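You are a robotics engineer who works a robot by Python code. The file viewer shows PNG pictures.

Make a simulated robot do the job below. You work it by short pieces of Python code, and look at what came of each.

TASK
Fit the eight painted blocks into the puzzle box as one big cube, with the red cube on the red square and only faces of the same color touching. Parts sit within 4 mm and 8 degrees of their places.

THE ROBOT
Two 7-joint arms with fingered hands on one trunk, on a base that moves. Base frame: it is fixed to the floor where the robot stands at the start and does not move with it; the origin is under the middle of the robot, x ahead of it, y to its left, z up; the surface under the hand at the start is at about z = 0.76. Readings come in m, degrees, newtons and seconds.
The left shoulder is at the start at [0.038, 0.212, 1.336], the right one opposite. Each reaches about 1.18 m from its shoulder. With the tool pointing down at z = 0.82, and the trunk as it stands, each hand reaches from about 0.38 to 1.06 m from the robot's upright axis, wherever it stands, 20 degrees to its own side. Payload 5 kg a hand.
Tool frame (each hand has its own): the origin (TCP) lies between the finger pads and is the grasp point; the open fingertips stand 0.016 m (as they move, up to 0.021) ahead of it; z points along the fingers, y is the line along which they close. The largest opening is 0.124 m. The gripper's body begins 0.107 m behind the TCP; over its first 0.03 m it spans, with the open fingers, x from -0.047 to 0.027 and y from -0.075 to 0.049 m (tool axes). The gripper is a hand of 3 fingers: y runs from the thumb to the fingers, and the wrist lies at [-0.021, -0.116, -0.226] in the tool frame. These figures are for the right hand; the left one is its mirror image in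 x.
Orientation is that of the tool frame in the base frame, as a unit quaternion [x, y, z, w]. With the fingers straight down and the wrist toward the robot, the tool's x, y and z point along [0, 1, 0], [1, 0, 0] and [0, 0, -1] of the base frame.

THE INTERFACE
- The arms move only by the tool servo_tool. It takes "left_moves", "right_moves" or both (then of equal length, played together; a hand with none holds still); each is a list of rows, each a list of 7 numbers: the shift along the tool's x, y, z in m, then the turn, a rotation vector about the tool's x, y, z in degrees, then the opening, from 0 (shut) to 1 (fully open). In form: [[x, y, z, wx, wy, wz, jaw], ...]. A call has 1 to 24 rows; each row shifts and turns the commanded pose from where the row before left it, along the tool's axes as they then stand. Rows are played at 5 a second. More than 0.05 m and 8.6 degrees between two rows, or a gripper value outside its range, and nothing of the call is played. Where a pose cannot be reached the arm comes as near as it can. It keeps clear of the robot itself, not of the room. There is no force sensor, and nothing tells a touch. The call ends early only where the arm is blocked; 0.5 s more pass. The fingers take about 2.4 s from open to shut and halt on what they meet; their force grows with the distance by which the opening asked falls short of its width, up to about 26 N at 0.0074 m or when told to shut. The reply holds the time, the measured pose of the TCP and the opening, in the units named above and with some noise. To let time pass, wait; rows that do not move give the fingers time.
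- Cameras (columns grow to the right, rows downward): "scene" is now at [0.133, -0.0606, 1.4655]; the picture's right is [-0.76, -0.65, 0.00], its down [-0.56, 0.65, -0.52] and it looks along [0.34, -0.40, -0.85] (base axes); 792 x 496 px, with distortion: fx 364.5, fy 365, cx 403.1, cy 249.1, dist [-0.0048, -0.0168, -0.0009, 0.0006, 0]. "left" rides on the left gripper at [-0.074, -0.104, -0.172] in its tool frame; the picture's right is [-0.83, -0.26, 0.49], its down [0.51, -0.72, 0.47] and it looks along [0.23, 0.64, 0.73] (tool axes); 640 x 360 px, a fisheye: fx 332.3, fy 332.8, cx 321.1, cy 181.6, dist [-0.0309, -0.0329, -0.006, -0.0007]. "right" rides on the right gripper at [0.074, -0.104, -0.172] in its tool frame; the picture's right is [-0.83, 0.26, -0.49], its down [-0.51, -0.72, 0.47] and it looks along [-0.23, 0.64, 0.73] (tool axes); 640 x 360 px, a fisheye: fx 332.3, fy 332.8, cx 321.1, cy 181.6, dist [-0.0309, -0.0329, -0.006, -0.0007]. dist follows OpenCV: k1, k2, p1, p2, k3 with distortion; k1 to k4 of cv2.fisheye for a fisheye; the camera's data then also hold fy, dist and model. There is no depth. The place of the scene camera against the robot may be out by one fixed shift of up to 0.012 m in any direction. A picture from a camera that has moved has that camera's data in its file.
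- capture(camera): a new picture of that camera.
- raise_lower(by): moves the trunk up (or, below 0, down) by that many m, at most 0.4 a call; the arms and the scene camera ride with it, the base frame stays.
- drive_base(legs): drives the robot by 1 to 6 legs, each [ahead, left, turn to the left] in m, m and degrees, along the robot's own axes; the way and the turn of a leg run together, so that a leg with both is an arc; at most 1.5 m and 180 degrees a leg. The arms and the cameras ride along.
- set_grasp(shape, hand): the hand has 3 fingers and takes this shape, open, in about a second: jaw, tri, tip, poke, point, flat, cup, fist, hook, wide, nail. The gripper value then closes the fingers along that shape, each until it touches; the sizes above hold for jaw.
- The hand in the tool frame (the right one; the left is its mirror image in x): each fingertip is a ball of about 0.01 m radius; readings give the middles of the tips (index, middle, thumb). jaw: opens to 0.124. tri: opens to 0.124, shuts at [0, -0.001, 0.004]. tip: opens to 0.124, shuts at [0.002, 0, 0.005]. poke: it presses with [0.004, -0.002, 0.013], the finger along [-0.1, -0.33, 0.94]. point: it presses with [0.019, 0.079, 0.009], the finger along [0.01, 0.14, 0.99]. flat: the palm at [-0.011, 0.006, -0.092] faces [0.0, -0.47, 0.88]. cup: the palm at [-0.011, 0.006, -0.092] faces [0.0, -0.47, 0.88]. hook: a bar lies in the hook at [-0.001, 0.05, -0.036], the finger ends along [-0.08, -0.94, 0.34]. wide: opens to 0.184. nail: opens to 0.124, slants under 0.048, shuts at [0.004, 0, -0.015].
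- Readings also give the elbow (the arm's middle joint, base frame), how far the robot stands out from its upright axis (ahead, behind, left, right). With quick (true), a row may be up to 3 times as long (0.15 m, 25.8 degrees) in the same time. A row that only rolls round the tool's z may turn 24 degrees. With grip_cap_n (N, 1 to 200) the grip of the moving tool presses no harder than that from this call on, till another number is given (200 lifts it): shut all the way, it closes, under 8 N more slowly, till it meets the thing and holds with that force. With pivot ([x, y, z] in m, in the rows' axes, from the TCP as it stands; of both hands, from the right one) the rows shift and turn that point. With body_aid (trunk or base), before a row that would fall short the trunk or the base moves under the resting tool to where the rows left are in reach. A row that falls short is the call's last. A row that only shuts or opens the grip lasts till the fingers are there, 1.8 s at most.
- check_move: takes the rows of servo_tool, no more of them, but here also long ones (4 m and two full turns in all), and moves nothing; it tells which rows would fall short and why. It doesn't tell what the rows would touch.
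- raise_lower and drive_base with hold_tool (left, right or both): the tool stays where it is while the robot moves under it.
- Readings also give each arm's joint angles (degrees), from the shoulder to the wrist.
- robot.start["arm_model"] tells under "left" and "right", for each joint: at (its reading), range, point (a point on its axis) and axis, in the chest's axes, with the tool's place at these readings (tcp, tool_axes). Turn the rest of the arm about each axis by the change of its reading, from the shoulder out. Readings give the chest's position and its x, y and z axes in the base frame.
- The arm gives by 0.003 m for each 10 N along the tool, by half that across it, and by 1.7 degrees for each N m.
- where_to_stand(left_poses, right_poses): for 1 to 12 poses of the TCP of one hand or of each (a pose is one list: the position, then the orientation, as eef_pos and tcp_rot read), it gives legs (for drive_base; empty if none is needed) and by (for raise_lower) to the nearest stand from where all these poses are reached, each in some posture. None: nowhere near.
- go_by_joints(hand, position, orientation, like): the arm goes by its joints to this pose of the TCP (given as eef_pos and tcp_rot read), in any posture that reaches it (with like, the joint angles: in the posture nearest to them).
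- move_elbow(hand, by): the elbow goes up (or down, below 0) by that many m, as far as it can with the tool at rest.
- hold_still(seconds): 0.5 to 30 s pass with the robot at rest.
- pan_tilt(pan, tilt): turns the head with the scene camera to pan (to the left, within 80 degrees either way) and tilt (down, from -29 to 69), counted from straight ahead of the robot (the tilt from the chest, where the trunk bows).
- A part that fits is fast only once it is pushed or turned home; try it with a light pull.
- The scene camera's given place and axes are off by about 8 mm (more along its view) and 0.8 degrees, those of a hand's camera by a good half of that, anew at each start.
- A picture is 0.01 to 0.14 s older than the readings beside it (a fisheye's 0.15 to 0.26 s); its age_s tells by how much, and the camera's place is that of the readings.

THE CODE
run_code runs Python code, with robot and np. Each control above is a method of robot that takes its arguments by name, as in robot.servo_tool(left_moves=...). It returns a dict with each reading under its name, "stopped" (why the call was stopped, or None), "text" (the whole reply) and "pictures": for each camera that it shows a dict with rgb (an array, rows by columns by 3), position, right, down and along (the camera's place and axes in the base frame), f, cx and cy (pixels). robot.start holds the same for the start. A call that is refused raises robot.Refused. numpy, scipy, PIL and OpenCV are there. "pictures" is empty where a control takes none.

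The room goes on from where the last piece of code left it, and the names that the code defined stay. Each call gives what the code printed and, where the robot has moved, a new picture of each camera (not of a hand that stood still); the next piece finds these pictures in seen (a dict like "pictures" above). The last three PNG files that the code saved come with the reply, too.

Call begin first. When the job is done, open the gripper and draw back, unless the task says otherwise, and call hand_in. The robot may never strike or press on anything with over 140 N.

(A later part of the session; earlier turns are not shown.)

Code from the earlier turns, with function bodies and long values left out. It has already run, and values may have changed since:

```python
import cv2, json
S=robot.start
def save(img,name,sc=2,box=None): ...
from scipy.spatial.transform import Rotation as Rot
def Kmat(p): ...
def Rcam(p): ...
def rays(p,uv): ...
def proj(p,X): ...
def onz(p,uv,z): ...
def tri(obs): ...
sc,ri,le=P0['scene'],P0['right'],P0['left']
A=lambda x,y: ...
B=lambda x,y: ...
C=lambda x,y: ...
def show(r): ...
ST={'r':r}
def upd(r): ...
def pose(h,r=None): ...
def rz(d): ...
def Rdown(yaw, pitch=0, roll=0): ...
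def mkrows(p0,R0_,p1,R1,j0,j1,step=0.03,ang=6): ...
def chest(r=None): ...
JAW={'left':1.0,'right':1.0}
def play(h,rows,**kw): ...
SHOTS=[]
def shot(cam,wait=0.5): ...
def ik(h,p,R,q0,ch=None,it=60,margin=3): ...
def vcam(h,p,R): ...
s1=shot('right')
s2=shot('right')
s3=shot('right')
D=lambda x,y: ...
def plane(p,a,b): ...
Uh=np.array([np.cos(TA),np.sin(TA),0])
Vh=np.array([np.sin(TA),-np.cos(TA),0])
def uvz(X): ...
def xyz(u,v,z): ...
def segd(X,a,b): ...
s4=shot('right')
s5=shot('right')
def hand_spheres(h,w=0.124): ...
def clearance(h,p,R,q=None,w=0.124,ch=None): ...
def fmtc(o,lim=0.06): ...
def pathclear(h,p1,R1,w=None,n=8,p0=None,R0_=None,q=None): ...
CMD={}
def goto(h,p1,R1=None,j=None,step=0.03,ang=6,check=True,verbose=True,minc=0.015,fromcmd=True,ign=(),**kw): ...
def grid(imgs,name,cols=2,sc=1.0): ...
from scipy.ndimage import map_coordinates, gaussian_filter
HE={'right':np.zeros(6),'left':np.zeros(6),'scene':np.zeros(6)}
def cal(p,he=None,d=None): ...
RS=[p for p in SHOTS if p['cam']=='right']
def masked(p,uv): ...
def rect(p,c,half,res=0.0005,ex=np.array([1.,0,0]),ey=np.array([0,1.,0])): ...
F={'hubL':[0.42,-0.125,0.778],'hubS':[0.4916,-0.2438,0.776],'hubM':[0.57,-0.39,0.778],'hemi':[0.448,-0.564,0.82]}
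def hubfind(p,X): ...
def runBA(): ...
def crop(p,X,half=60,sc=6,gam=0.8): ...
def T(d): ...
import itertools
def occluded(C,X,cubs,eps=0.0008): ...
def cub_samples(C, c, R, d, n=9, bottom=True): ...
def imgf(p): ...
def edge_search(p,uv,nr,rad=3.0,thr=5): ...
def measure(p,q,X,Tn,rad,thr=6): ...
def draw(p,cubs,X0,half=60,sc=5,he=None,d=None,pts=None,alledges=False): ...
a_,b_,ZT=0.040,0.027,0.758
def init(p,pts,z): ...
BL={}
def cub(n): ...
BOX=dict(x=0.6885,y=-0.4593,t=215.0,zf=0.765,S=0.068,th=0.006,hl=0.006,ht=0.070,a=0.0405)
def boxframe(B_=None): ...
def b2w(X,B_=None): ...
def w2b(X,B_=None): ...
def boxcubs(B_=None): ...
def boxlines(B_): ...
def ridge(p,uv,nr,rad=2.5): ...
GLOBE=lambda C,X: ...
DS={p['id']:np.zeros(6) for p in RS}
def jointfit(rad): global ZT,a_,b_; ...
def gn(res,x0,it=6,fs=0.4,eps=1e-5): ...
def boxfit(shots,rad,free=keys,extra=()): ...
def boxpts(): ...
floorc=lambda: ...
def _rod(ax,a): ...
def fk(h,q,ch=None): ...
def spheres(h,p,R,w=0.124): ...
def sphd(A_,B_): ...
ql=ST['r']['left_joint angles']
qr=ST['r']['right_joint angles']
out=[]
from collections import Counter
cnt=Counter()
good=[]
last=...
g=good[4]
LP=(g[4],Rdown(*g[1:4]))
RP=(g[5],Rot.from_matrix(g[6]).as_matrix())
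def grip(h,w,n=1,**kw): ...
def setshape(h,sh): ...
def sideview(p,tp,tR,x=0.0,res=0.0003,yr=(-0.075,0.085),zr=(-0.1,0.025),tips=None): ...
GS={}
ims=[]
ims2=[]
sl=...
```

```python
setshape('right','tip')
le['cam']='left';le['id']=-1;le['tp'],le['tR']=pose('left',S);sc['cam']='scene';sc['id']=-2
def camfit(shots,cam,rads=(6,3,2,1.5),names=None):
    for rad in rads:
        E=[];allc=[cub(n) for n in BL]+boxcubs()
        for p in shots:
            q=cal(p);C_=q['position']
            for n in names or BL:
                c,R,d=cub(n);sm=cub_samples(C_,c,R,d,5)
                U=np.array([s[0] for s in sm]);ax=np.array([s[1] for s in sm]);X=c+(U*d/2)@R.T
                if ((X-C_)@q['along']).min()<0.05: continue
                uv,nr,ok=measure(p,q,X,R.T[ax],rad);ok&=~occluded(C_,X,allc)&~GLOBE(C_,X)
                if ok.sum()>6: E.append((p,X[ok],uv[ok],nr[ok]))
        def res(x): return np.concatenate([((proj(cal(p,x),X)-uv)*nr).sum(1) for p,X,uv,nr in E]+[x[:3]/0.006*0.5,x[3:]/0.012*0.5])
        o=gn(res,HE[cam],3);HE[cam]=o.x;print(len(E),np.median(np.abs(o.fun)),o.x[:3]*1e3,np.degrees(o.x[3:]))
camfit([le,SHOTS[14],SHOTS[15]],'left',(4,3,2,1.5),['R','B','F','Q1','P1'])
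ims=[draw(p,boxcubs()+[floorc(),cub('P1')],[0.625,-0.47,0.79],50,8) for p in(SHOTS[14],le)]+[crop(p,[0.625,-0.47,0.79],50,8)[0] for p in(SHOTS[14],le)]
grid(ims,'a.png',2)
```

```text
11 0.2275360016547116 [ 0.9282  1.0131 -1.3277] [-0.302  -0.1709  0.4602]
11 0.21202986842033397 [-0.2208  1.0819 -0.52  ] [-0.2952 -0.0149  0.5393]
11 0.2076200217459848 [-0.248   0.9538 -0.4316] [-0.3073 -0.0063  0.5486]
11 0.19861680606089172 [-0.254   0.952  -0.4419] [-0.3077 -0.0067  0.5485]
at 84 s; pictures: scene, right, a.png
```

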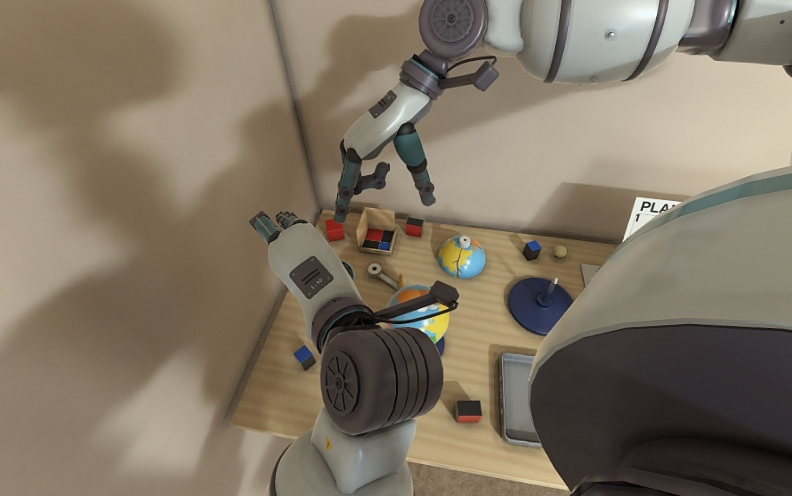

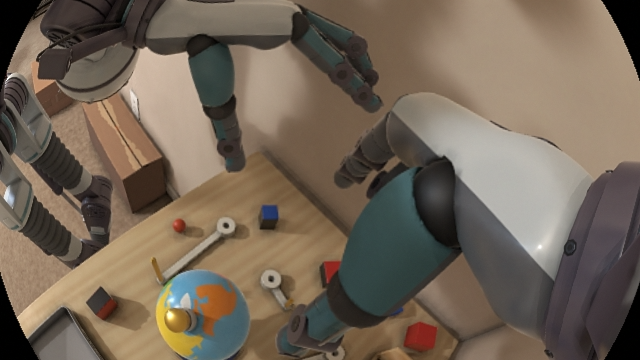

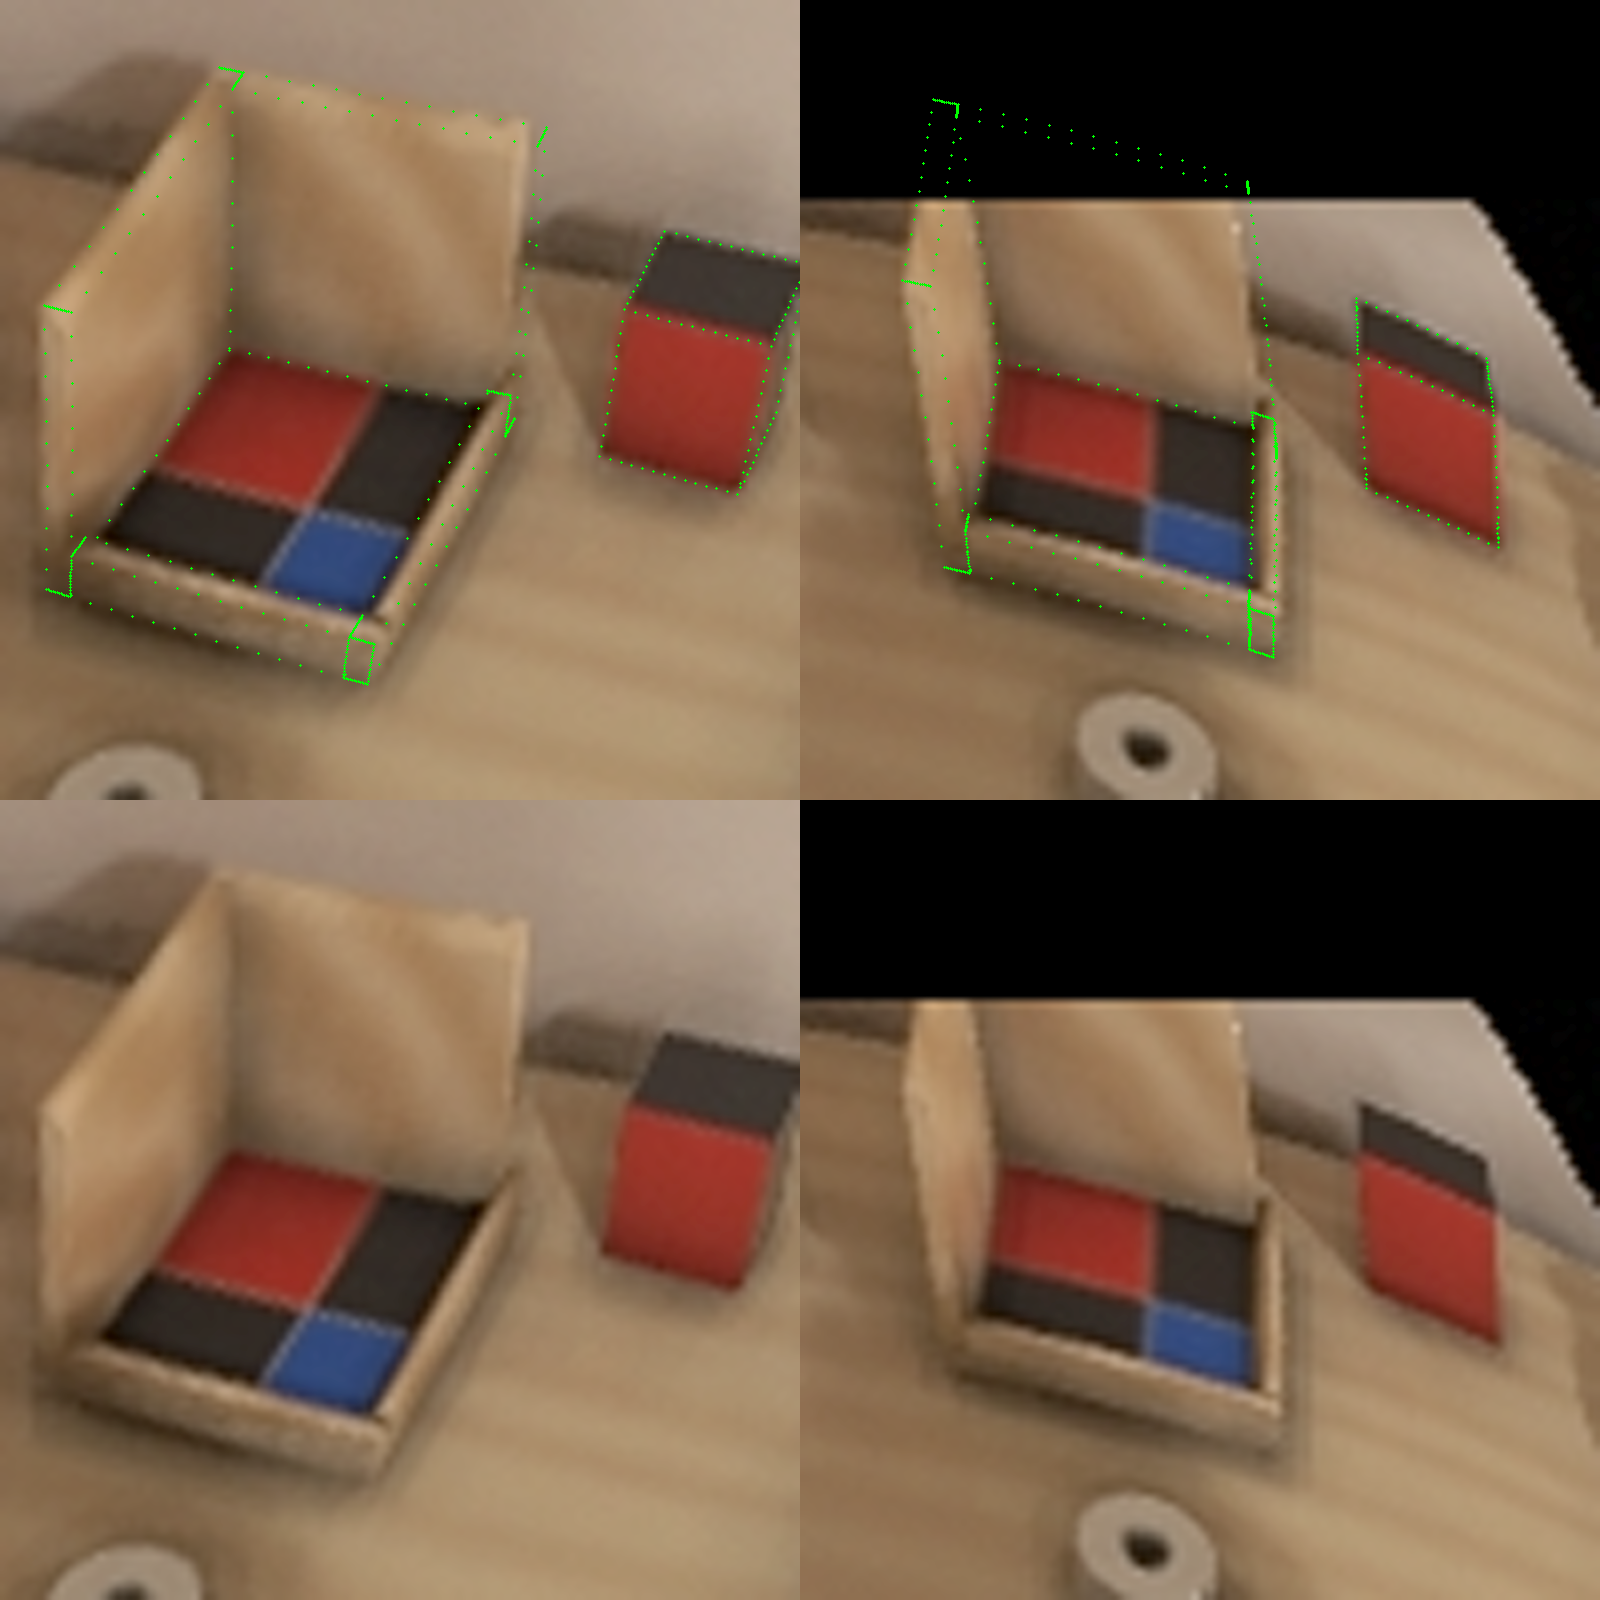

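```python
from scipy.signal import find_peaks
def lipplot(axis):
    Wd,Hh=800,700;im=np.full((Hh,Wd,3),255,np.uint8);s=25
    P=lambda x,z:(int((x-60)*s),int((18-z)*s))
    for x in range(60,92,2): cv2.line(im,P(x,18),P(x,-10),(225,225,225),1);cv2.putText(im,str(x),P(x,-9.5),0,0.4,(0,0,0))
    for z in range(-10,18,2): cv2.line(im,P(60,z),P(92,z),(225,225,225) if z else (120,120,120),1);cv2.putText(im,str(z),P(60,z),0,0.4,(0,0,0))
    for p in RS+[le,SHOTS[14],SHOTS[15]]:
        q=cal(p,d=DS.get(p['id']));cb=w2b(q['position'])*1e3
        if np.linalg.norm(cb)>650: continue
        xs=np.arange(55,95,0.1);pr=[]
        for t in np.linspace(12,36,13):
            Xb=np.c_[xs,np.full_like(xs,t),np.zeros_like(xs)] if axis==0 else np.c_[np.full_like(xs,t),xs,np.zeros_like(xs)]
            uv=proj(q,b2w(Xb/1e3))
            if masked(p,uv).any(): continue
            pr.append(map_coordinates(imgf(p).mean(2),[uv[:,1],uv[:,0]],order=3))
        if len(pr)<6: continue
        pr=np.mean(pr,0);g=np.gradient(gaussian_filter(pr,2))*10
        for sg,col in((1,(255,0,0)),(-1,(0,0,255))):
            for k in find_peaks(g*sg,height=4,prominence=3)[0]:
                sl_=(cb[axis]-xs[k])/cb[2];cv2.line(im,P(xs[k]-10*sl_,-10),P(xs[k]+18*sl_,18),col,1 if abs(g[k])<18 else 2,cv2.LINE_AA)
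    return im
grid([lipplot(0),lipplot(1)],'a.png',2)
```

```text
at 84 s; pictures: a.png
```

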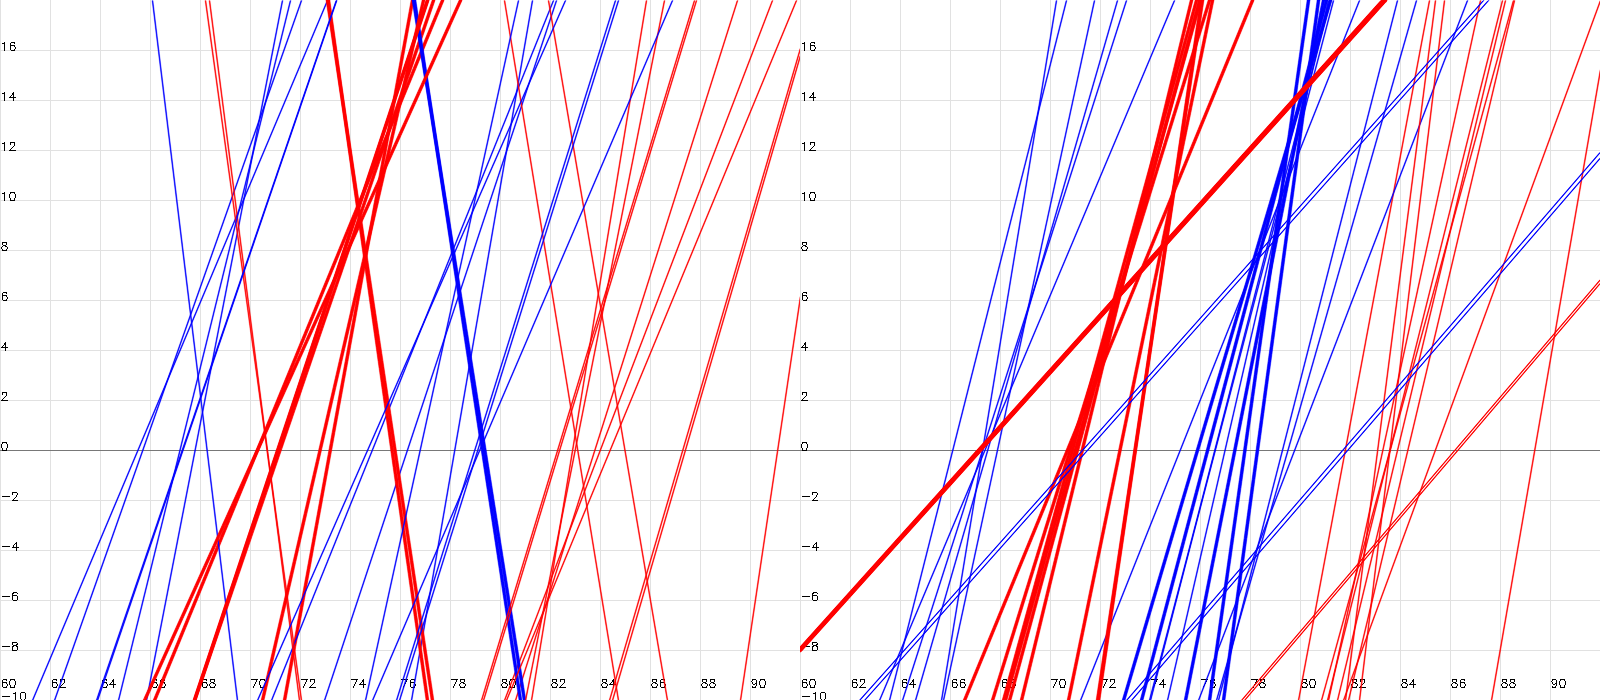

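```python
BOX.update(S=0.0706,hl=0.008)
def boxcubs(B_=None):
    B_=B_ or BOX;S_,th,hl,ht=B_['S'],B_['th'],B_['hl'],B_['ht'];z0=ZT-B_['zf'];R=rz(B_['t'])
    L=[((-th,-th,z0),(0,S_+th,ht)),((0,-th,z0),(S_+0.0015,0,ht)),((S_+0.003,0,z0),(S_+0.0085,S_+0.0085,hl)),((0,S_+0.003,z0),(S_+0.003,S_+0.0085,hl))]
    return [(b2w((np.array(l)+h)/2,B_),R,np.array(h)-l) for l,h in L]
sl=shot('left');sr=shot('right',0);GS['tip',0.124]=(sl,sr);GS['jaw',0.124]=(SHOTS[15],dict(tp=np.array(SHOTS[15]['r']['right_eef_pos']),tR=Rot.from_quat(SHOTS[15]['r']['right_tcp_rot']).as_matrix(),r=SHOTS[15]['r']))
ims=[]
for k in [('tri',0.041),('tri',0.027),('jaw',0.124),('tip',0.041),('tip',0.0),('tip',0.124)]:
    sl,sr=GS[k];ims.append(sideview(sl,sr['tp'],sr['tR'],x=0.005,res=0.00033333,yr=(-0.09,0.10),zr=(-0.11,0.02),tips=sr['r']['right_fingertips']))
grid(ims,'a.png',3)
print(ims[0].shape)
```

```text
(391, 571, 3)
at 85 s; pictures: scene, right, a.png
```

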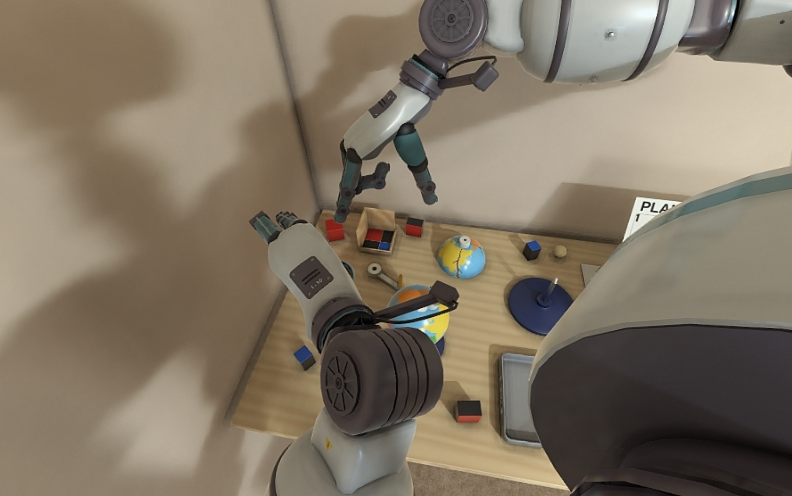

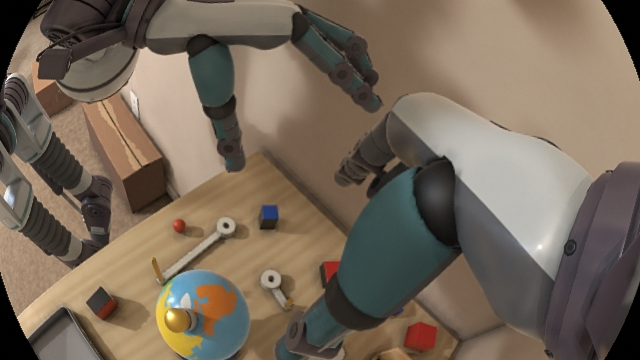

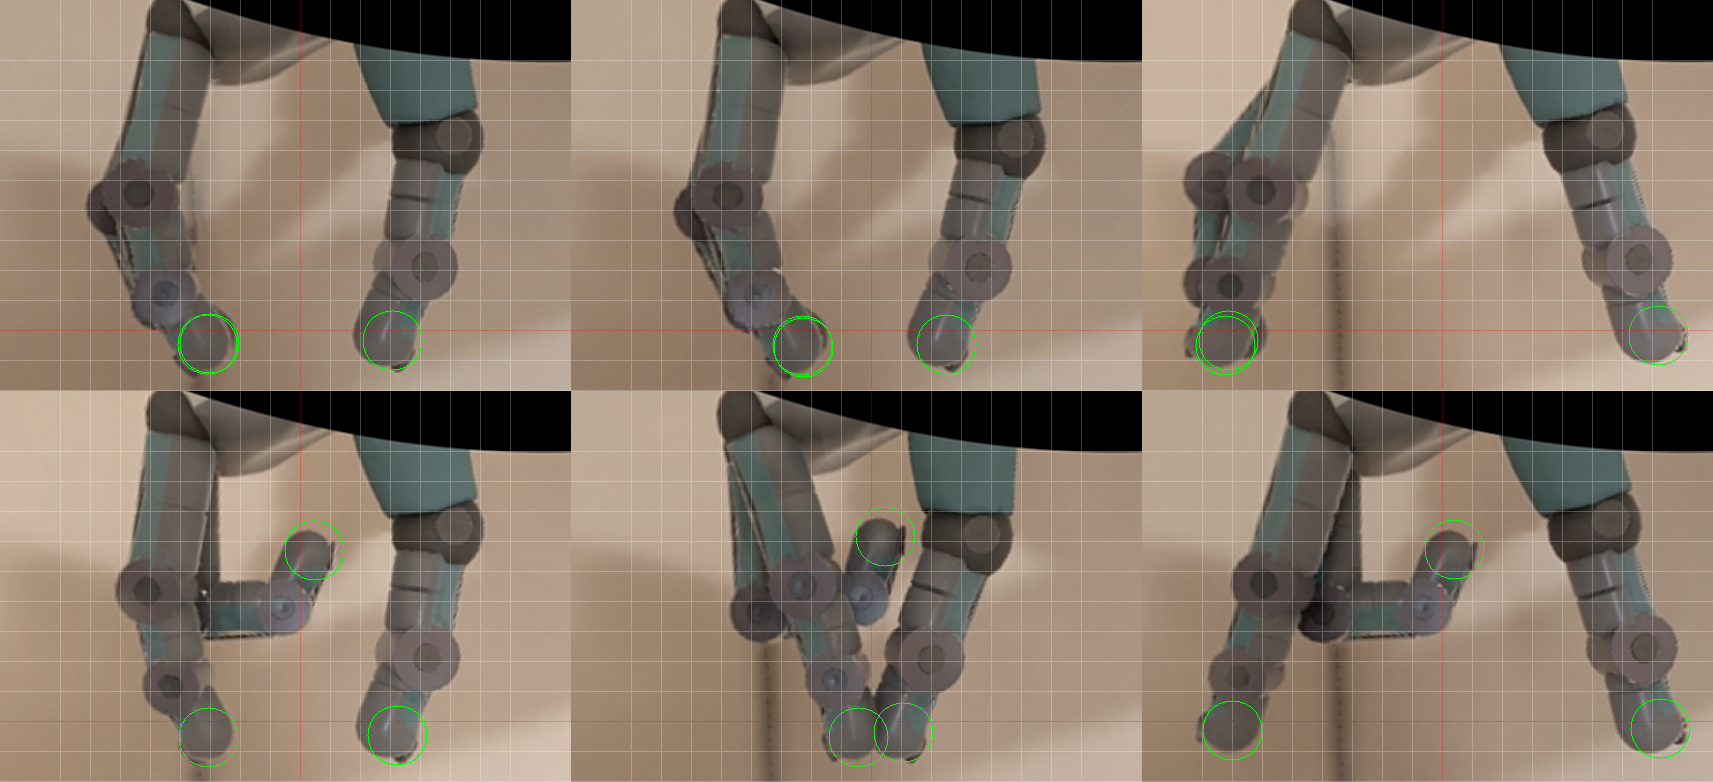

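```python
# (x,y,z) mm of tip, DIP, PIP, MCP at openings
FM={'tri':{'w':[0,27,41,124],
   'i':[[(12,5,4),(12,18,-14),(12,29,-45),(12,42,-103)],[(12,23,4.5),(12,39.5,-12.5),(12,48,-45),(12,42,-103)],[(12,30.5,4),(12,45.5,-12.5),(12,54,-45),(12,42,-103)],[(12,72,3),(12,71,-15),(12,60,-47),(12,42,-103)]],
   'm':[[(-12,4,4),(-13,22,-10),(-16,43,-40),(-20,44,-103)],[(-12,23,4.5),(-13,41,-11),(-16,58,-41),(-20,44,-103)],[(-12,30.5,4),(-13,47,-11),(-16,64,-42),(-20,44,-103)],[(-14,72,4),(-15,80,-16),(-17,80,-49),(-20,44,-103)]]},
 'tip':{'w':[0,27,41,124],
   'i':[[(4,5,4.5),(5,13,-14),(8,23,-45),(12,42,-103)],[(2,23,4.5),(4,35.5,-12.5),(7,45,-44),(12,42,-103)],[(1,30.5,4.5),(3,43,-12),(7,51,-43),(12,42,-103)],[(1,70.5,2),(3,66,-15),(7,59,-46),(12,42,-103)]],
   'm':[[(-13,-4,-62),(-14,3,-42),(-16,41,-38),(-20,44,-103)]]+[[(-13,-4,-57),(-14,6,-38),(-16,42,-38),(-20,44,-103)]]*3}}
THM=[[(0,-9,3),(0,-20,-21),(0,-32,-59),(5,-24,-122)],[(0,-23.5,3.5),(0,-36,-21),(0,-43,-62),(5,-24,-122)],[(0,-30.5,3),(0,-42,-21.5),(0,-46,-63),(5,-24,-122)],[(0,-71,1.5),(0,-67,-24),(0,-49,-65),(5,-24,-122)]]
SHAPE={'right':'tip','left':'jaw'}
def setshape(h,sh):
    r=upd(robot.set_grasp(shape=sh,hand=h));JAW[h]=1.0;SHAPE[h]=sh;return r
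def fingers(sh,w):
    m=FM['tip' if sh=='tip' else 'tri'];out=[];lab=[]
    for nm,A_,rad in(('i',m['i'],(9.3,9.5,10.5,12)),('m',m['m'],(9.3,9.5,10.5,12)),('t',THM,(10,11,15,22))):
        A_=np.array(A_,float);J=np.array([[np.interp(w*1e3,m['w'],A_[:,k,c]) for c in range(3)] for k in range(4)])
        if sh=='jaw' and nm!='t': J[:2,0]-=3.5
        for k,n in enumerate((4,5,6)):
            for t in np.arange(n)/n: out.append([*(J[k]+(J[k+1]-J[k])*t),rad[k]+(rad[k+1]-rad[k])*t]);lab.append(nm+str(k)+('' if t else 'j'))
        out.append([*J[3],rad[3]]);lab.append(nm+'3')
    return np.array(out)/1e3,lab
PALM=np.array([(8,25,-112,22),(-16,25,-112,22),(5,0,-130,25),(-12,0,-130,25),(0,-28,-148,28),(-15,-70,-175,42),(-21,-116,-226,75),(80,-110,-180,25)])/1e3
def hand_spheres(h,w=0.124,sh=None):
    L=np.r_[fingers(sh or SHAPE[h],w)[0],PALM]
    if h=='left': L[:,0]*=-1
    return L
def handmask(p,sh=None,w=None,infl=0.002):
    h=p['cam'];sh=sh or p['r'][h+'_shape'];w=p['r'][h+'_width'] if w is None else w
    L=fingers(sh,w)[0].copy()
    if h=='left': L[:,0]*=-1
    X=L[:,:3]@p['tR'].T+p['tp'];q=cal(p);uv=proj(q,X);m=np.zeros((360,640),np.uint8)
    for (u,v),x,r_ in zip(uv,X,L[:,3]): cv2.circle(m,(int(u),int(v)),int(335*np.arcsin(min(0.9,(r_+infl)/np.linalg.norm(x-q['position'])))),1,-1)
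    pm=np.zeros_like(m);cv2.fillPoly(pm,[np.array([(385,112),(395,92),(430,88),(490,118),(545,135),(590,170),(615,158),(640,158),(640,360),(545,360),(545,335),(500,322),(480,300),(458,255),(400,170)])],1)
    return m|(pm if h=='right' else pm[:,::-1])
ims=[]
for k in [('tri',0.041),('tri',0.027),('tri',0.0),('tip',0.041),('tip',0.0),('tip',0.124)]:
    sr=GS[k][1];m=handmask(sr,infl=0);im=cv2.resize(sr['rgb'],None,fx=2,fy=2);cs,_=cv2.findContours(cv2.resize(m,None,fx=2,fy=2),cv2.RETR_LIST,cv2.CHAIN_APPROX_NONE);cv2.drawContours(im,cs,-1,(0,255,0),1);ims.append(im[160:720,500:1040])
grid(ims,'a.png',3)
```

```text
at 85 s; pictures: a.png
```

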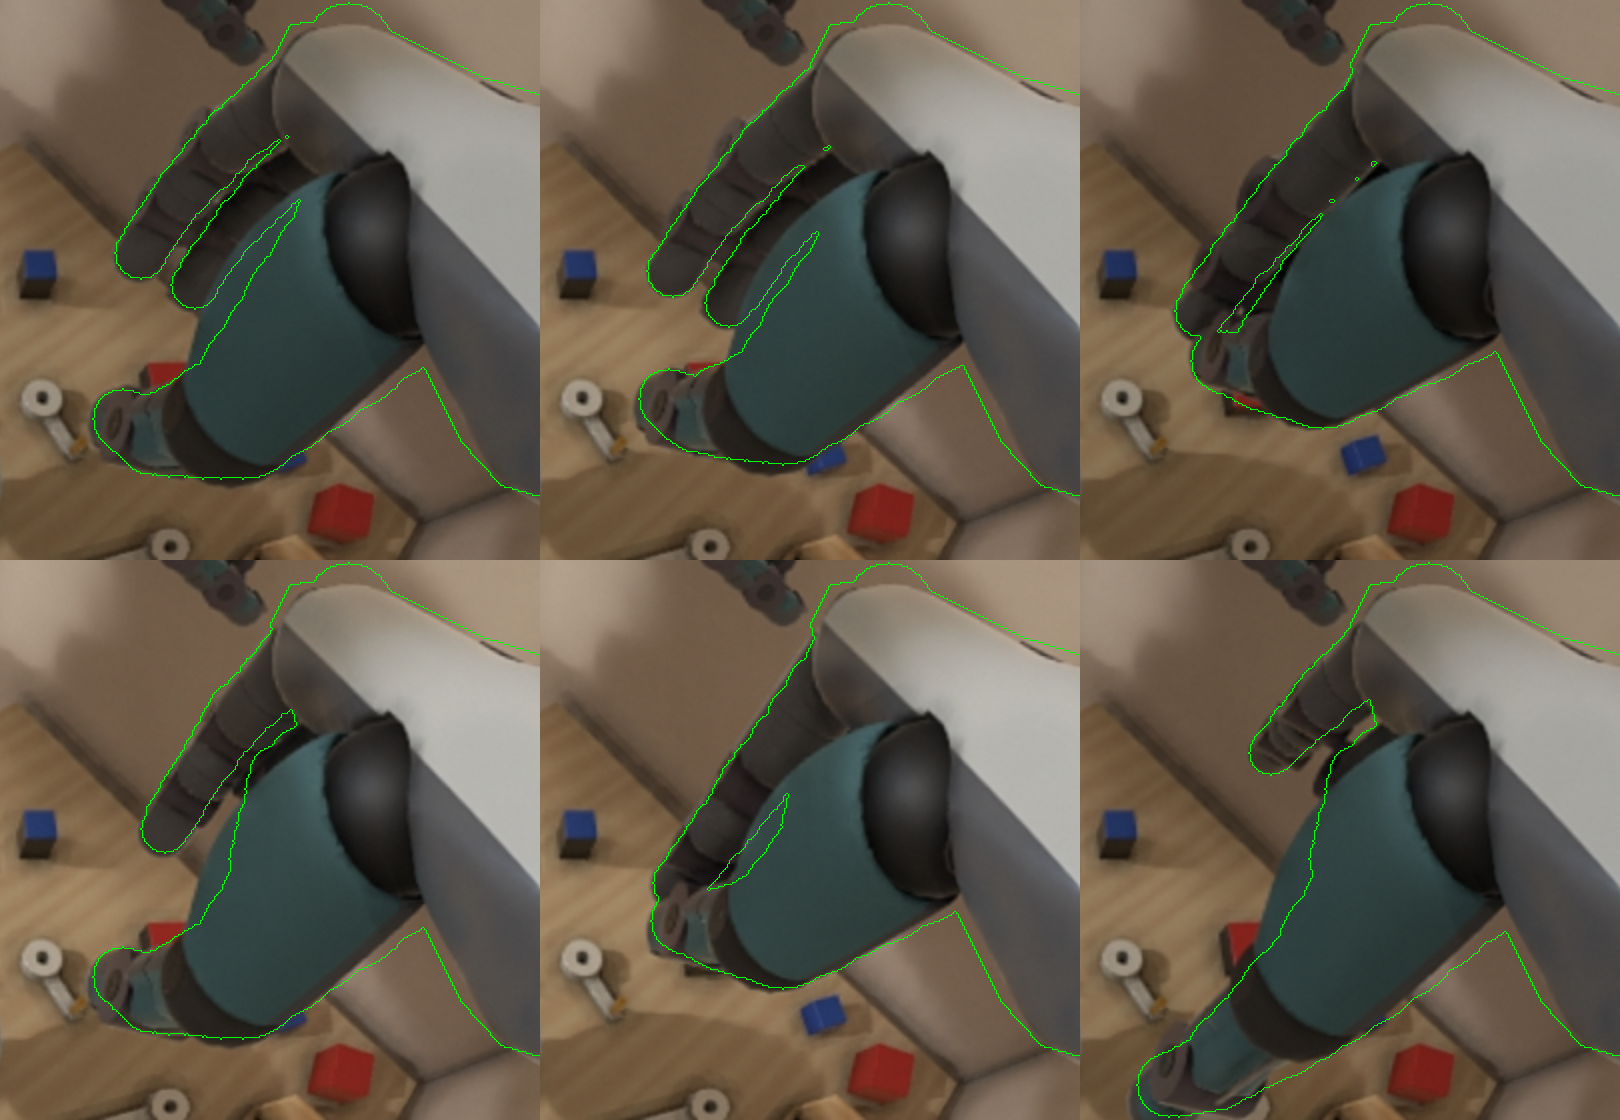

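```python
c1,c2,c0=cal(s1),cal(s2),cal(SHOTS[2])
tb=tri([(c1,D(460,245)),(c0,D(611,280)),(c2,D(714,601))]);print('tan ball',tb,uvz(tb[0]))
print('tray',uvz(onz(c1,[D(157,513),D(326,592),D(287,773),D(120,690)],0.785)))
print('crank4',uvz(onz(c0,[D(282,731)],0.778)),uvz(onz(c0,[D(372,652)],0.765)))
print('card2 base',uvz(onz(c1,[D(482,662),D(848,755)],0.762)),uvz(onz(c0,[D(445,652),D(306,775)],0.762)))
print('poster BL',uvz(onz(c1,[D(413,518)],0.765)),uvz(onz(c0,[D(452,495)],0.765)),'TL',uvz(tri([(c2,D(862,775)),(c1,D(597,261)),(cal(SHOTS[1]),D(1057,637))])[0]))
for n,o in dict(knob=[(cal(s3),D(132,483)),(c2,D(147,368)),(c0,D(62,170)),(cal(SHOTS[13]),(85,8))],globe=[(cal(s3),D(183,457)),(c2,D(174,354)),(c0,D(87,165))],post=[(c2,D(521,656)),(c1,D(308,388)),(c0,D(420,346))],
  pinL=[(cal(s3),D(50,446)),(c2,D(74,430)),(cal(le),C(1137,990))],pinS=[(cal(s3),D(314,305)),(c2,D(222,206)),(cal(le),C(834,440))],pinM=[(cal(s3),D(404,420)),(c2,D(320,240)),(cal(le),C(1040,310))],ball=[(cal(s3),D(56,358)),(cal(le),C(763,1183)),(cal(s4),D(30,311))]).items():
    X,e=tri(o);print(n,X,uvz(X),np.abs(e).max())
print('wall corner',end=' ')
pl=[plane(cal(s3),D(720,172),D(855,10)),plane(cal(SHOTS[1]),D(62,330),D(30,140)),plane(cal(s5),D(770,213),D(965,12)),plane(cal(SHOTS[14]),D(1040,540),D(1022,420))]
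Am=np.array([n[:2] for n,d in pl]);bm=np.array([d-n[2]*0.85 for n,d in pl]);wc=np.linalg.lstsq(Am,bm,rcond=None)[0];print(uvz([*wc,0]))
print('table far corner',uvz(onz(cal(s5),D(750,245),ZT)),uvz(onz(cal(s3),D(697,195),ZT)),'near',uvz(onz(cal(s4),D(188,50),ZT)))
```

```text
tan ball (array([ 0.2803, -0.7448,  0.775 ]), [array([-0.6,  0. ]), array([0.3, 0.8]), array([ 0.4, -0.5])]) [-0.1976  0.7708  0.775 ]
tray [[-0.0602  0.4739  0.785 ]
 [-0.2111  0.4801  0.785 ]
 [-0.2218  0.3195  0.785 ]
 [-0.0615  0.3156  0.785 ]]
crank4 [[-0.305   0.3081  0.778 ]] [[-0.3085  0.423   0.765 ]]
card2 base [[-0.3523  0.4704  0.762 ]
 [-0.7702  0.4741  0.762 ]] [[-0.3506  0.47    0.762 ]
 [-0.3541  0.2818  0.762 ]]
poster BL [[-0.2568  0.5599  0.765 ]] [[-0.2535  0.5635  0.765 ]] TL [-0.2535  0.7085  1.0292]
knob [ 0.348  -0.3303  0.9408] [0.0956 0.4701 0.9408] 2.0
globe [ 0.3746 -0.3115  0.8595] [0.1282 0.4701 0.8595] 0.9
post [ 0.2301 -0.5824  0.8601] [-0.1456  0.609   0.8601] 0.6
pinL [ 0.3075 -0.2303  0.855 ] [0.1198 0.365  0.855 ] 1.1
pinS [ 0.511  -0.2845  0.7996] [0.2554 0.5262 0.7996] 1.6
pinM [ 0.4893 -0.3874  0.8202] [0.1786 0.598  0.8202] 0.9
ball [ 0.3414 -0.1343  0.7745] [0.2026 0.3058 0.7745] 0.4
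wall corner [0.4745 0.8519 0.    ]
table far corner [[0.4468 0.8277 0.7591]] [[0.4498 0.8324 0.7591]] near [[0.4406 0.25   0.7591]]
at 85 s; pictures: none, as the robot has not moved
```

```python
us=np.arange(0.43,0.50,0.001);vs=np.arange(0.81,0.88,0.001);zs=np.linspace(0.80,0.92,12)
GU,GV,GZ=np.meshgrid(us,vs,zs,indexing='ij');X=GU[...,None]*Uh+GV[...,None]*Vh+GZ[...,None]*np.array([0,0,1.]);acc=0;n=0
for p in RS+[SHOTS[14]]:
    uv=proj(cal(p),X.reshape(-1,3))
    if masked(p,uv).mean()>0.02: continue
    g=np.log(imgf(p).mean(2)+1);g=gaussian_filter(g,1.2)-gaussian_filter(g,6);v=map_coordinates(g,[uv[:,1],uv[:,0]],order=1).reshape(GU.shape).mean(2);acc=acc+v;n+=1
i,j=np.unravel_index(acc.argmin(),acc.shape);print(n,us[i],vs[j])
m=acc<acc.min()*0.85;print(GU[...,0][m].min(),GU[...,0][m].max(),GV[...,0][m].min(),GV[...,0][m].max())
```

```text
6 0.46900000000000003 0.8460000000000001
0.461 0.47800000000000004 0.8370000000000001 0.8560000000000001
at 85 s; pictures: none, as the robot has not moved
```

```python
WU,WV=0.462,0.840
ims=[];ims2=[]
for sh in('point','poke'):
    r=setshape('right',sh)
    for k in range(2):
        if k: grip('right',0,2)
        sl=shot('left');sr=shot('right',0);GS[sh,k]=(sl,sr);r=ST['r'];print(sh,r['right_width'],r['right_fingertips'])
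        ims.append(sideview(sl,sr['tp'],sr['tR'],x=0.012,res=0.00033333,yr=(-0.09,0.10),zr=(-0.11,0.02),tips=r['right_fingertips']));ims2.append(sr['rgb'])
grid(ims,'a.png',2,1);grid(ims2,'b.png',2)
```

```text
point 0.0 [[0.0182, 0.073, 0.0036], [-0.0142, -0.009, -0.0692], [0.0236, 0.0372, -0.0316]]
point 0.0 [[0.0183, 0.0716, 0.0036], [-0.0142, -0.009, -0.0692], [0.0236, 0.0372, -0.0316]]
poke 0.0 [[0.005, 0.0025, 0.004], [-0.0121, -0.004, -0.0571], [0.0079, -0.0044, -0.0487]]
poke 0.0 [[0.0046, 0.0009, 0.0043], [-0.0121, -0.004, -0.0571], [0.0083, -0.0045, -0.0497]]
at 93 s; pictures: scene, right, a.png, b.png
```

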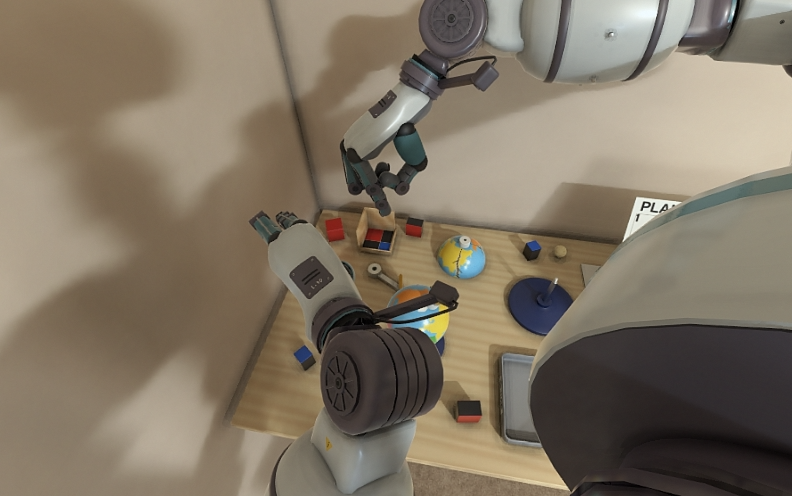

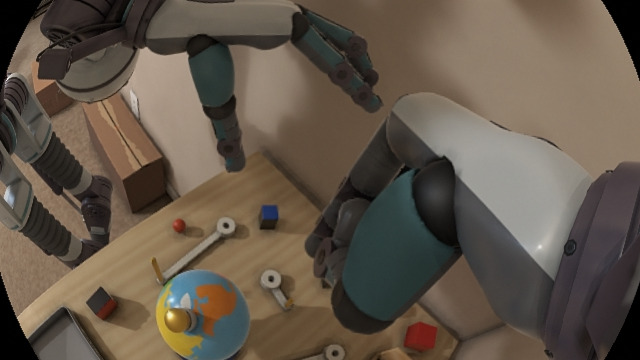

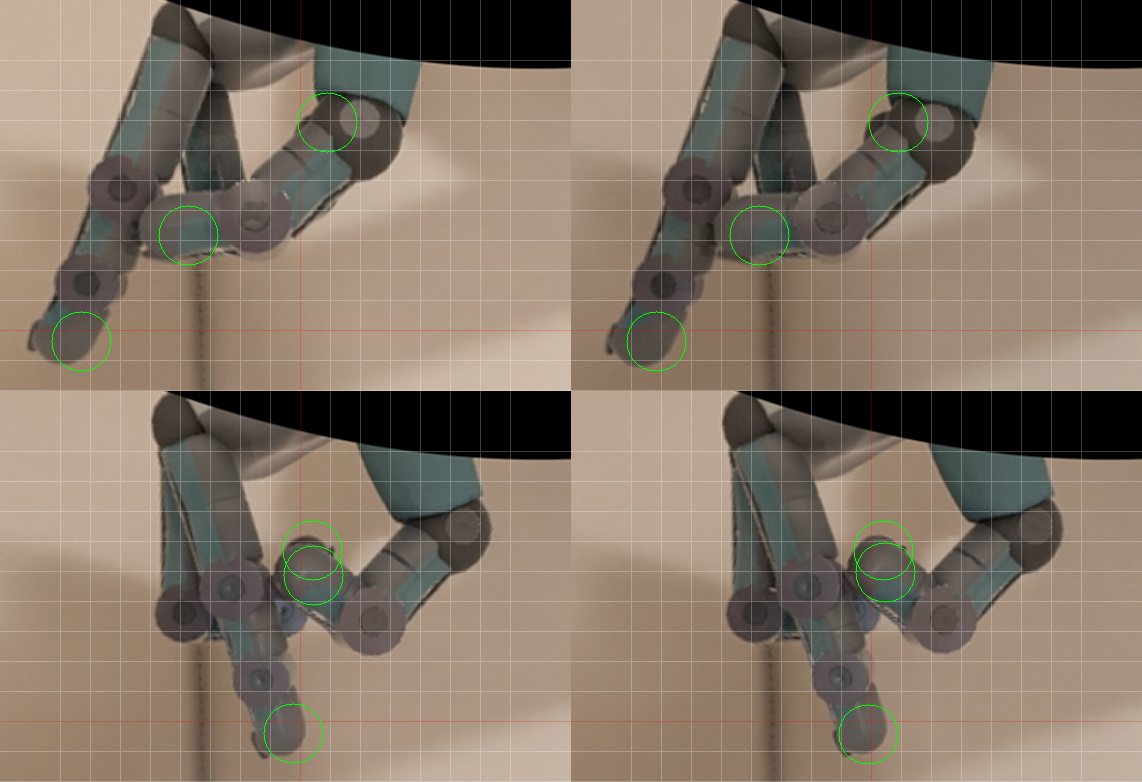

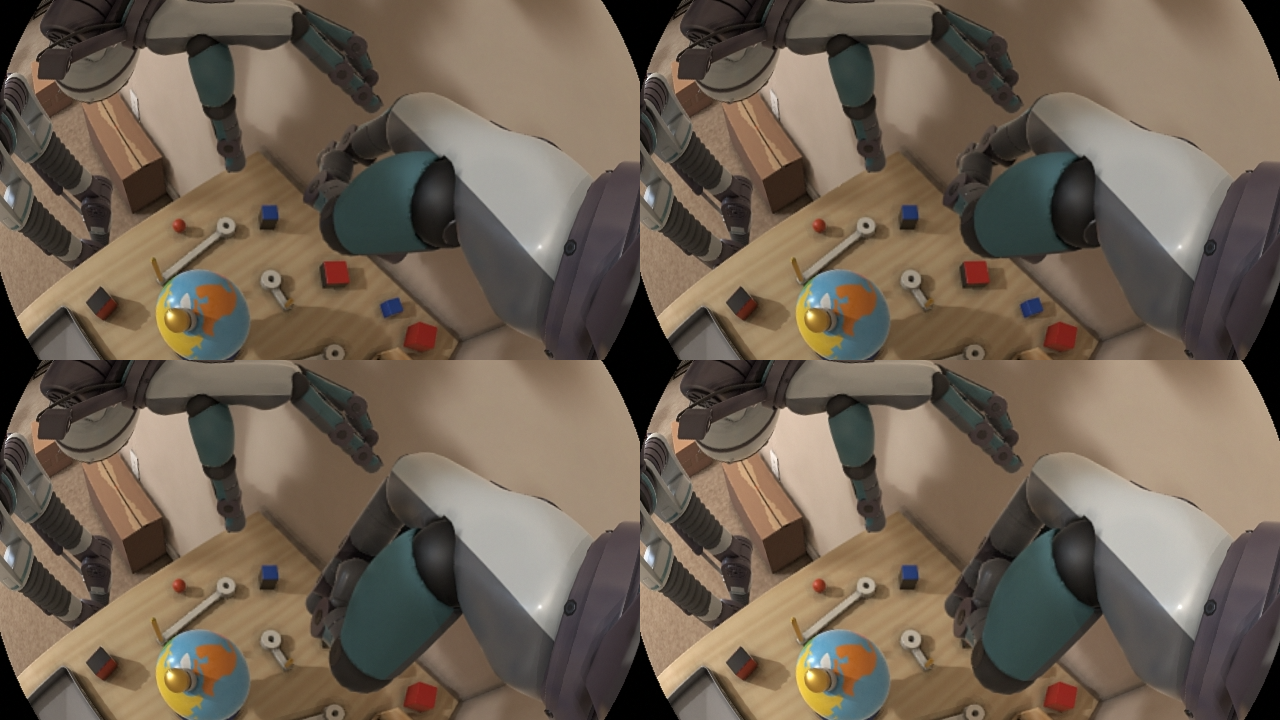

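```python
W={n:cub(n) for n in BL}
W['Pa']=W.pop('P1');W['Pb']=W.pop('P2')
_f0=fingers
def fingers(sh,w):
    if sh!='point':
        L,lab=_f0(sh,w)
        for k,l in enumerate(lab):
            if l=='t2': L[k,3]+=0.003
        return L,lab
    out=[];lab=[]
    for nm,J,rad in(('i',[(18.2,74,3.5),(17,70,-15),(15,59,-47),(12,42,-103)],(9.3,9.5,10.5,12)),('m',[(-14,-9,-69),(-14,-8,-48),(-16,28,-41),(-20,44,-103)],(9.3,9.5,10.5,12)),('t',[(23.6,38,-32),(22,13,-36),(15,-19,-65),(5,-24,-122)],(10,11,16,24))):
        J=np.array(J,float)
        for k,n in enumerate((4,5,6)):
            for t in np.arange(n)/n: out.append([*(J[k]+(J[k+1]-J[k])*t),rad[k]+(rad[k+1]-rad[k])*t]);lab.append(nm+str(k)+('' if t else 'j'))
        out.append([*J[3],rad[3]]);lab.append(nm+'3')
    return np.array(out)/1e3,lab
GC=np.array([0.3746,-0.3115,0.8595])
GLOBE=lambda C,X: (np.linalg.norm(np.cross(X-C,GC-C),axis=1)/np.linalg.norm(X-C,axis=1)<0.065)&(np.linalg.norm(X-C,axis=1)>np.linalg.norm(GC-C))
z0=np.array([0,0,1.])
OBS=[('globe',GC,GC,0.06),('knob',(0.348,-0.3303,0.941),GC,0.016),('gbase',xyz(0.135,0.47,0.72),xyz(0.135,0.47,0.72),0.075),
 ('hemi',(0.445,-0.562,0.768),(0.445,-0.562,0.768),0.06),('hemitop',(0.448,-0.5607,0.80),(0.448,-0.5607,0.825),0.014),('post',(0.230,-0.5824,0.76),(0.230,-0.5824,0.86),0.007),
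 ('pinL',(0.3075,-0.23,0.76),(0.3075,-0.23,0.855),0.004),('pinS',(0.511,-0.2845,0.76),(0.511,-0.2845,0.80),0.004),('pinM',(0.4893,-0.3874,0.76),(0.4893,-0.3874,0.822),0.004),
 ('tanball',(0.2803,-0.7448,0.773),(0.2803,-0.7448,0.773),0.015),('redball',(0.3414,-0.1343,0.771),(0.3414,-0.1343,0.771),0.012),
 ('crank4',xyz(-0.305,0.308,0.765),xyz(-0.3085,0.423,0.765),0.014),('pin4',xyz(-0.3085,0.423,0.765),xyz(-0.3085,0.423,0.83),0.004)]
for n,pin in(('hubL',6),('hubS',7),('hubM',8)):
    OBS+=[(n,F[n]*[1,1,0]+z0*0.766,F[n]*[1,1,0]+z0*0.766,0.018),('arm'+n,F[n]*[1,1,0]+z0*0.762,np.array(OBS[pin][1]),0.007)]
PTL=xyz(-0.2535,0.7085,1.032);PBL=xyz(-0.255,0.56,0.765);PDIR=-Uh*0.42
RT=rz(35)
STAT={'tray':(xyz(-0.14,0.397,0.773),RT,np.array([0.165,0.17,0.028])),'pbase':(xyz(-0.146,0.609,0.766),RT,np.array([0.13,0.13,0.014])),'card2':(xyz(-0.56,0.375,0.90),RT,np.array([0.42,0.19,0.28]))}
def cubd(X,cb):
    c,R,d=cb;q=np.abs((X-c)@R)-np.array(d)/2
    return np.linalg.norm(np.maximum(q,0),axis=1)+np.minimum(q.max(1),0)
HELD={}
def clearance(h,p,R,q=None,w=0.124,ch=None,sh=None,Wd=None,held=None):
    L=hand_spheres(h,w,sh);X=L[:,:3]@R.T+p;rad=L[:,3];Wd=W if Wd is None else Wd
    held=HELD.get(h) if held is None else held
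    if held:
        n,c,Rb=held;d=W[n][2];G=np.array(list(itertools.product([-1,0,1],repeat=3)))*d/2
        X=np.r_[X,(c+G@Rb.T)@R.T+p];rad=np.r_[rad,np.zeros(27)]
    nh=len(X)
    if q is not None:
        pts=fk(h,q,ch)[2];t=np.linspace(0.12,1,9)[:,None]
        X=np.r_[X,pts[5]+(pts[3]-pts[5])*t,pts[3]+(pts[1]-pts[3])*t[:5]];rad=np.r_[rad,[.05,.06,.07,.07,.06,.05,.05,.06,.07],[.065]*5]
    U=uvz(X);o={'wallL':(WU-U[:,0]-rad).min(),'wallB':(WV-U[:,1]-rad).min(),'table':(X[:nh,2]-rad[:nh]-ZT).min()}
    for n,a,b,r_ in OBS: o[n]=(segd(X,a,b)-rad-r_).min()
    e1=PTL-PBL;e2=PDIR
    t1=np.clip((X-PBL)@e1/(e1@e1),0,1);t2=np.clip((X-PBL)@e2/(e2@e2),0,1)
    o['poster']=(np.linalg.norm(X-PBL-t1[:,None]*e1-t2[:,None]*e2,axis=1)-rad).min()
    for n,cb in list(STAT.items())+[(k,v) for k,v in Wd.items() if not(held and k==held[0])]+list(zip(('boxL','boxF','lipR','lipN'),boxcubs())): o[n]=(cubd(X,cb)-rad).min()
    oh='left' if h=='right' else 'right';o['otherhand']=sphd((X,rad),spheres(oh,*pose(oh),ST['r'][oh+'_width']))
    return o
def fmtc(o,lim=0.03): return {k:round(float(v*1e3),1) for k,v in sorted(o.items(),key=lambda x:x[1]) if v<lim}
BM=np.array([0.0,0,0.004])
def grasp_pose(n,yaw,pit,rol,h,dx=0.0,dy=0.0):
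    c,Rb,d=W[n];R=Rdown(yaw,pit,rol);Rz_=Rdown(yaw);m=np.array([c[0],c[1],h])+Rz_[:,0]*dx+Rz_[:,1]*dy
    return m-R@BM,R
qr=ST['r']['right_joint angles']
for pit,rol in((0,0),(0,4),(0,8),(-5,4)):
    p,R=grasp_pose('R',BL['R'][2],pit,rol,ZT+0.031);q,e=ik('right',p,R,qr);print(pit,rol,np.round(q),round(e,4),fmtc(clearance('right',p,R,q,0.053,sh='tri')))
```

```text
0 0 [-63. 140.  28.  94.  39. -42. 123.] 0.0 {'R': 5.8, 'table': 21.7, 'wallB': 23.1, 'wallL': 27.7, 'B': 28.7}
0 4 [-63. 138.  28.  94.  35. -39. 128.] 0.0 {'R': 5.8, 'table': 20.8, 'wallB': 21.7, 'B': 29.0}
0 8 [-63. 137.  28.  95.  30. -36. 133.] 0.0 {'R': 5.8, 'table': 20.0, 'wallB': 20.4, 'B': 29.0}
-5 4 [-63. 140.  26.  96.  26. -44. 136.] 0.0 {'R': 5.8, 'table': 19.0, 'wallB': 25.6, 'B': 28.0}
at 93 s; pictures: none, as the robot has not moved
```

```python
def settle(h,p1,R1,tol=0.0005,n=3,verbose=True,**kw):
    # close the loop on the measured pose; afterwards the measured pose counts as the commanded one
    for i in range(n):
        p,R=pose(h);e=np.array(p1)-p;rv=Rot.from_matrix(R.T@R1).as_rotvec(degrees=True)
        if np.linalg.norm(e)<tol and np.linalg.norm(rv)<0.3: break
        assert np.linalg.norm(e)<0.008
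        play(h,[[*map(float,R.T@e),*map(float,rv),JAW[h]],[0,0,0,0,0,0,JAW[h]]],**kw)
    p,R=pose(h);CMD[h]=(np.array(p1,float),R1.copy())
    if verbose: print('  settled',np.round((p-p1)*1e3,2),np.round(np.degrees(Rot.from_matrix(R1.T@R).magnitude()),2))
def shot(cam,wait=0.5):
    if wait: upd(robot.hold_still(seconds=wait))
    r=robot.capture(camera=cam); p=dict(r['pictures'][cam]); p['cam']=cam
    p['r']={k:v for k,v in ST['r'].items() if k not in('pictures','text')}
    SHOTS.append(p); p['id']=len(SHOTS)-1
    if cam!='scene':
        p['tp'],p['tR']=pose(cam);p['mask']=handmask(p)
    return p
def handocc(p,C_,X):
    # occlusion by the right hand in the other cameras
    if p['cam']=='right': return np.zeros(len(X),bool)
    r=p['r'];L=hand_spheres('right',r['right_width'],r['right_shape']);tp,tR=pose('right',r);Sx=L[:,:3]@tR.T+tp
    d=X-C_;ln=np.linalg.norm(d,axis=1);d=d/ln[:,None];t=np.clip((Sx-C_)@d.T,0,ln[None]);dist=np.linalg.norm(C_+t[...,None]*d[None]-Sx[:,None],axis=2)
    return (dist<L[:,3:4]+0.001).any(0)
def fitblock(n,shots,mode='planar',rads=(4,2.5,1.5),verbose=True,prior=(0.004,0.15),thr=5):
    c,R,d=W[n];c0,R0_=c.copy(),R.copy();idx={'planar':[0,1,5],'planarz':[0,1,2,5],'full':[0,1,2,3,4,5]}[mode]
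    def ap(x):
        v=np.zeros(6);v[idx]=x;return c0+v[:3],Rot.from_rotvec(v[3:]).as_matrix()@R0_
    x=np.zeros(len(idx));pw=np.array([0.3/prior[0]]*3+[0.3/prior[1]]*3)[idx]
    for rad in rads:
        c,R=ap(x);allc=[v for k,v in W.items() if k!=n]+[(c,R,d)]+boxcubs();E=[]
        for p in shots:
            q=cal(p);C_=q['position'];sm=cub_samples(C_,c,R,d,9);U=np.array([s[0] for s in sm]);ax=np.array([s[1] for s in sm]);X=c+(U*d/2)@R.T
            uv,nr,ok=measure(p,q,X,R.T[ax],rad,thr);ok&=~occluded(C_,X,allc)&~GLOBE(C_,X)&~handocc(p,C_,X)
            wt=np.where((X[:,2]<c[2]-np.abs(R[2])@d/2+0.001)&(n not in [v[0] for v in HELD.values() if v]),0.4,1.0)
            if ok.sum()>3: E.append((q,U[ok],uv[ok],nr[ok],wt[ok]))
        def res(x):
            c,R=ap(x);return np.concatenate([((proj(q,c+(U*d/2)@R.T)-uv)*nr).sum(1)*w for q,U,uv,nr,w in E]+[x*pw])
        o=gn(res,x,2);x=o.x
    c,R=ap(x);W[n]=(c,R,d)
    if verbose: print(' fit',n,'n',[len(e[1]) for e in E],'med %.2f'%np.median(np.abs(o.fun)),'shift mm',np.round((c-c0)*1e3,1),'rot',np.round(Rot.from_matrix(R@R0_.T).as_rotvec(degrees=True),1),'sd',np.round(o.sd*np.array([1e3]*3+[57.3]*3)[idx],2))
    return W[n]
def look(n,shots,half=45,sc=7,name='a.png',others=()):
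    grid([draw(p,[W[k] for k in (n,*others)],W[n][0],half,sc) for p in shots],name,min(3,len(shots)))
goto('right',xyz(0.2,0.61,1.04),Rdown(20,0,-5),minc=0.01)
setshape('right','tri');grip('right',0.054,2)
pg,Rg=grasp_pose('R',BL['R'][2],0,0,ZT+0.031)
goto('right',xyz(0.33,0.70,0.93),Rg)
goto('right',pg+[0,0,0.05],Rg);settle('right',pg+[0,0,0.05],Rg)
sr=shot('right');sl=shot('left',0);fitblock('R',[sr]);look('R',[sr,sl])
```

```text
right at [ 0.5138 -0.3846  1.0375] err mm [ 0.1  0.4 -2.5] deg 0.31 w 0.0 q [-9.1, 82.7, 18.4, 133.5, 60.6, -56.8, 25.6] {}
right at [ 0.6726 -0.3839  0.9273] err mm [ 0.8  0.2 -2.7] deg 0.32 w 0.0526 q [-49.1, 125.2, 33.3, 113.0, 43.4, -55.6, 110.3] {}
right at [ 0.7363 -0.386   0.8417] err mm [-1.3  0.2 -2.4] deg 0.32 w 0.0526 q [-61.2, 133.6, 36.1, 97.8, 42.2, -48.0, 113.2] {'wallB': 24.1, 'wallL': 27.7, 'R': 31.0, 'boxL': 48.3}
  settled [0.45 0.39 2.17] 0.41
 fit R n [6] med 0.41 shift mm [-3.7  1.3  0. ] rot [0.  0.  6.1] sd [0.32 0.41 1.5 ]
at 105 s; pictures: scene, right, a.png
```

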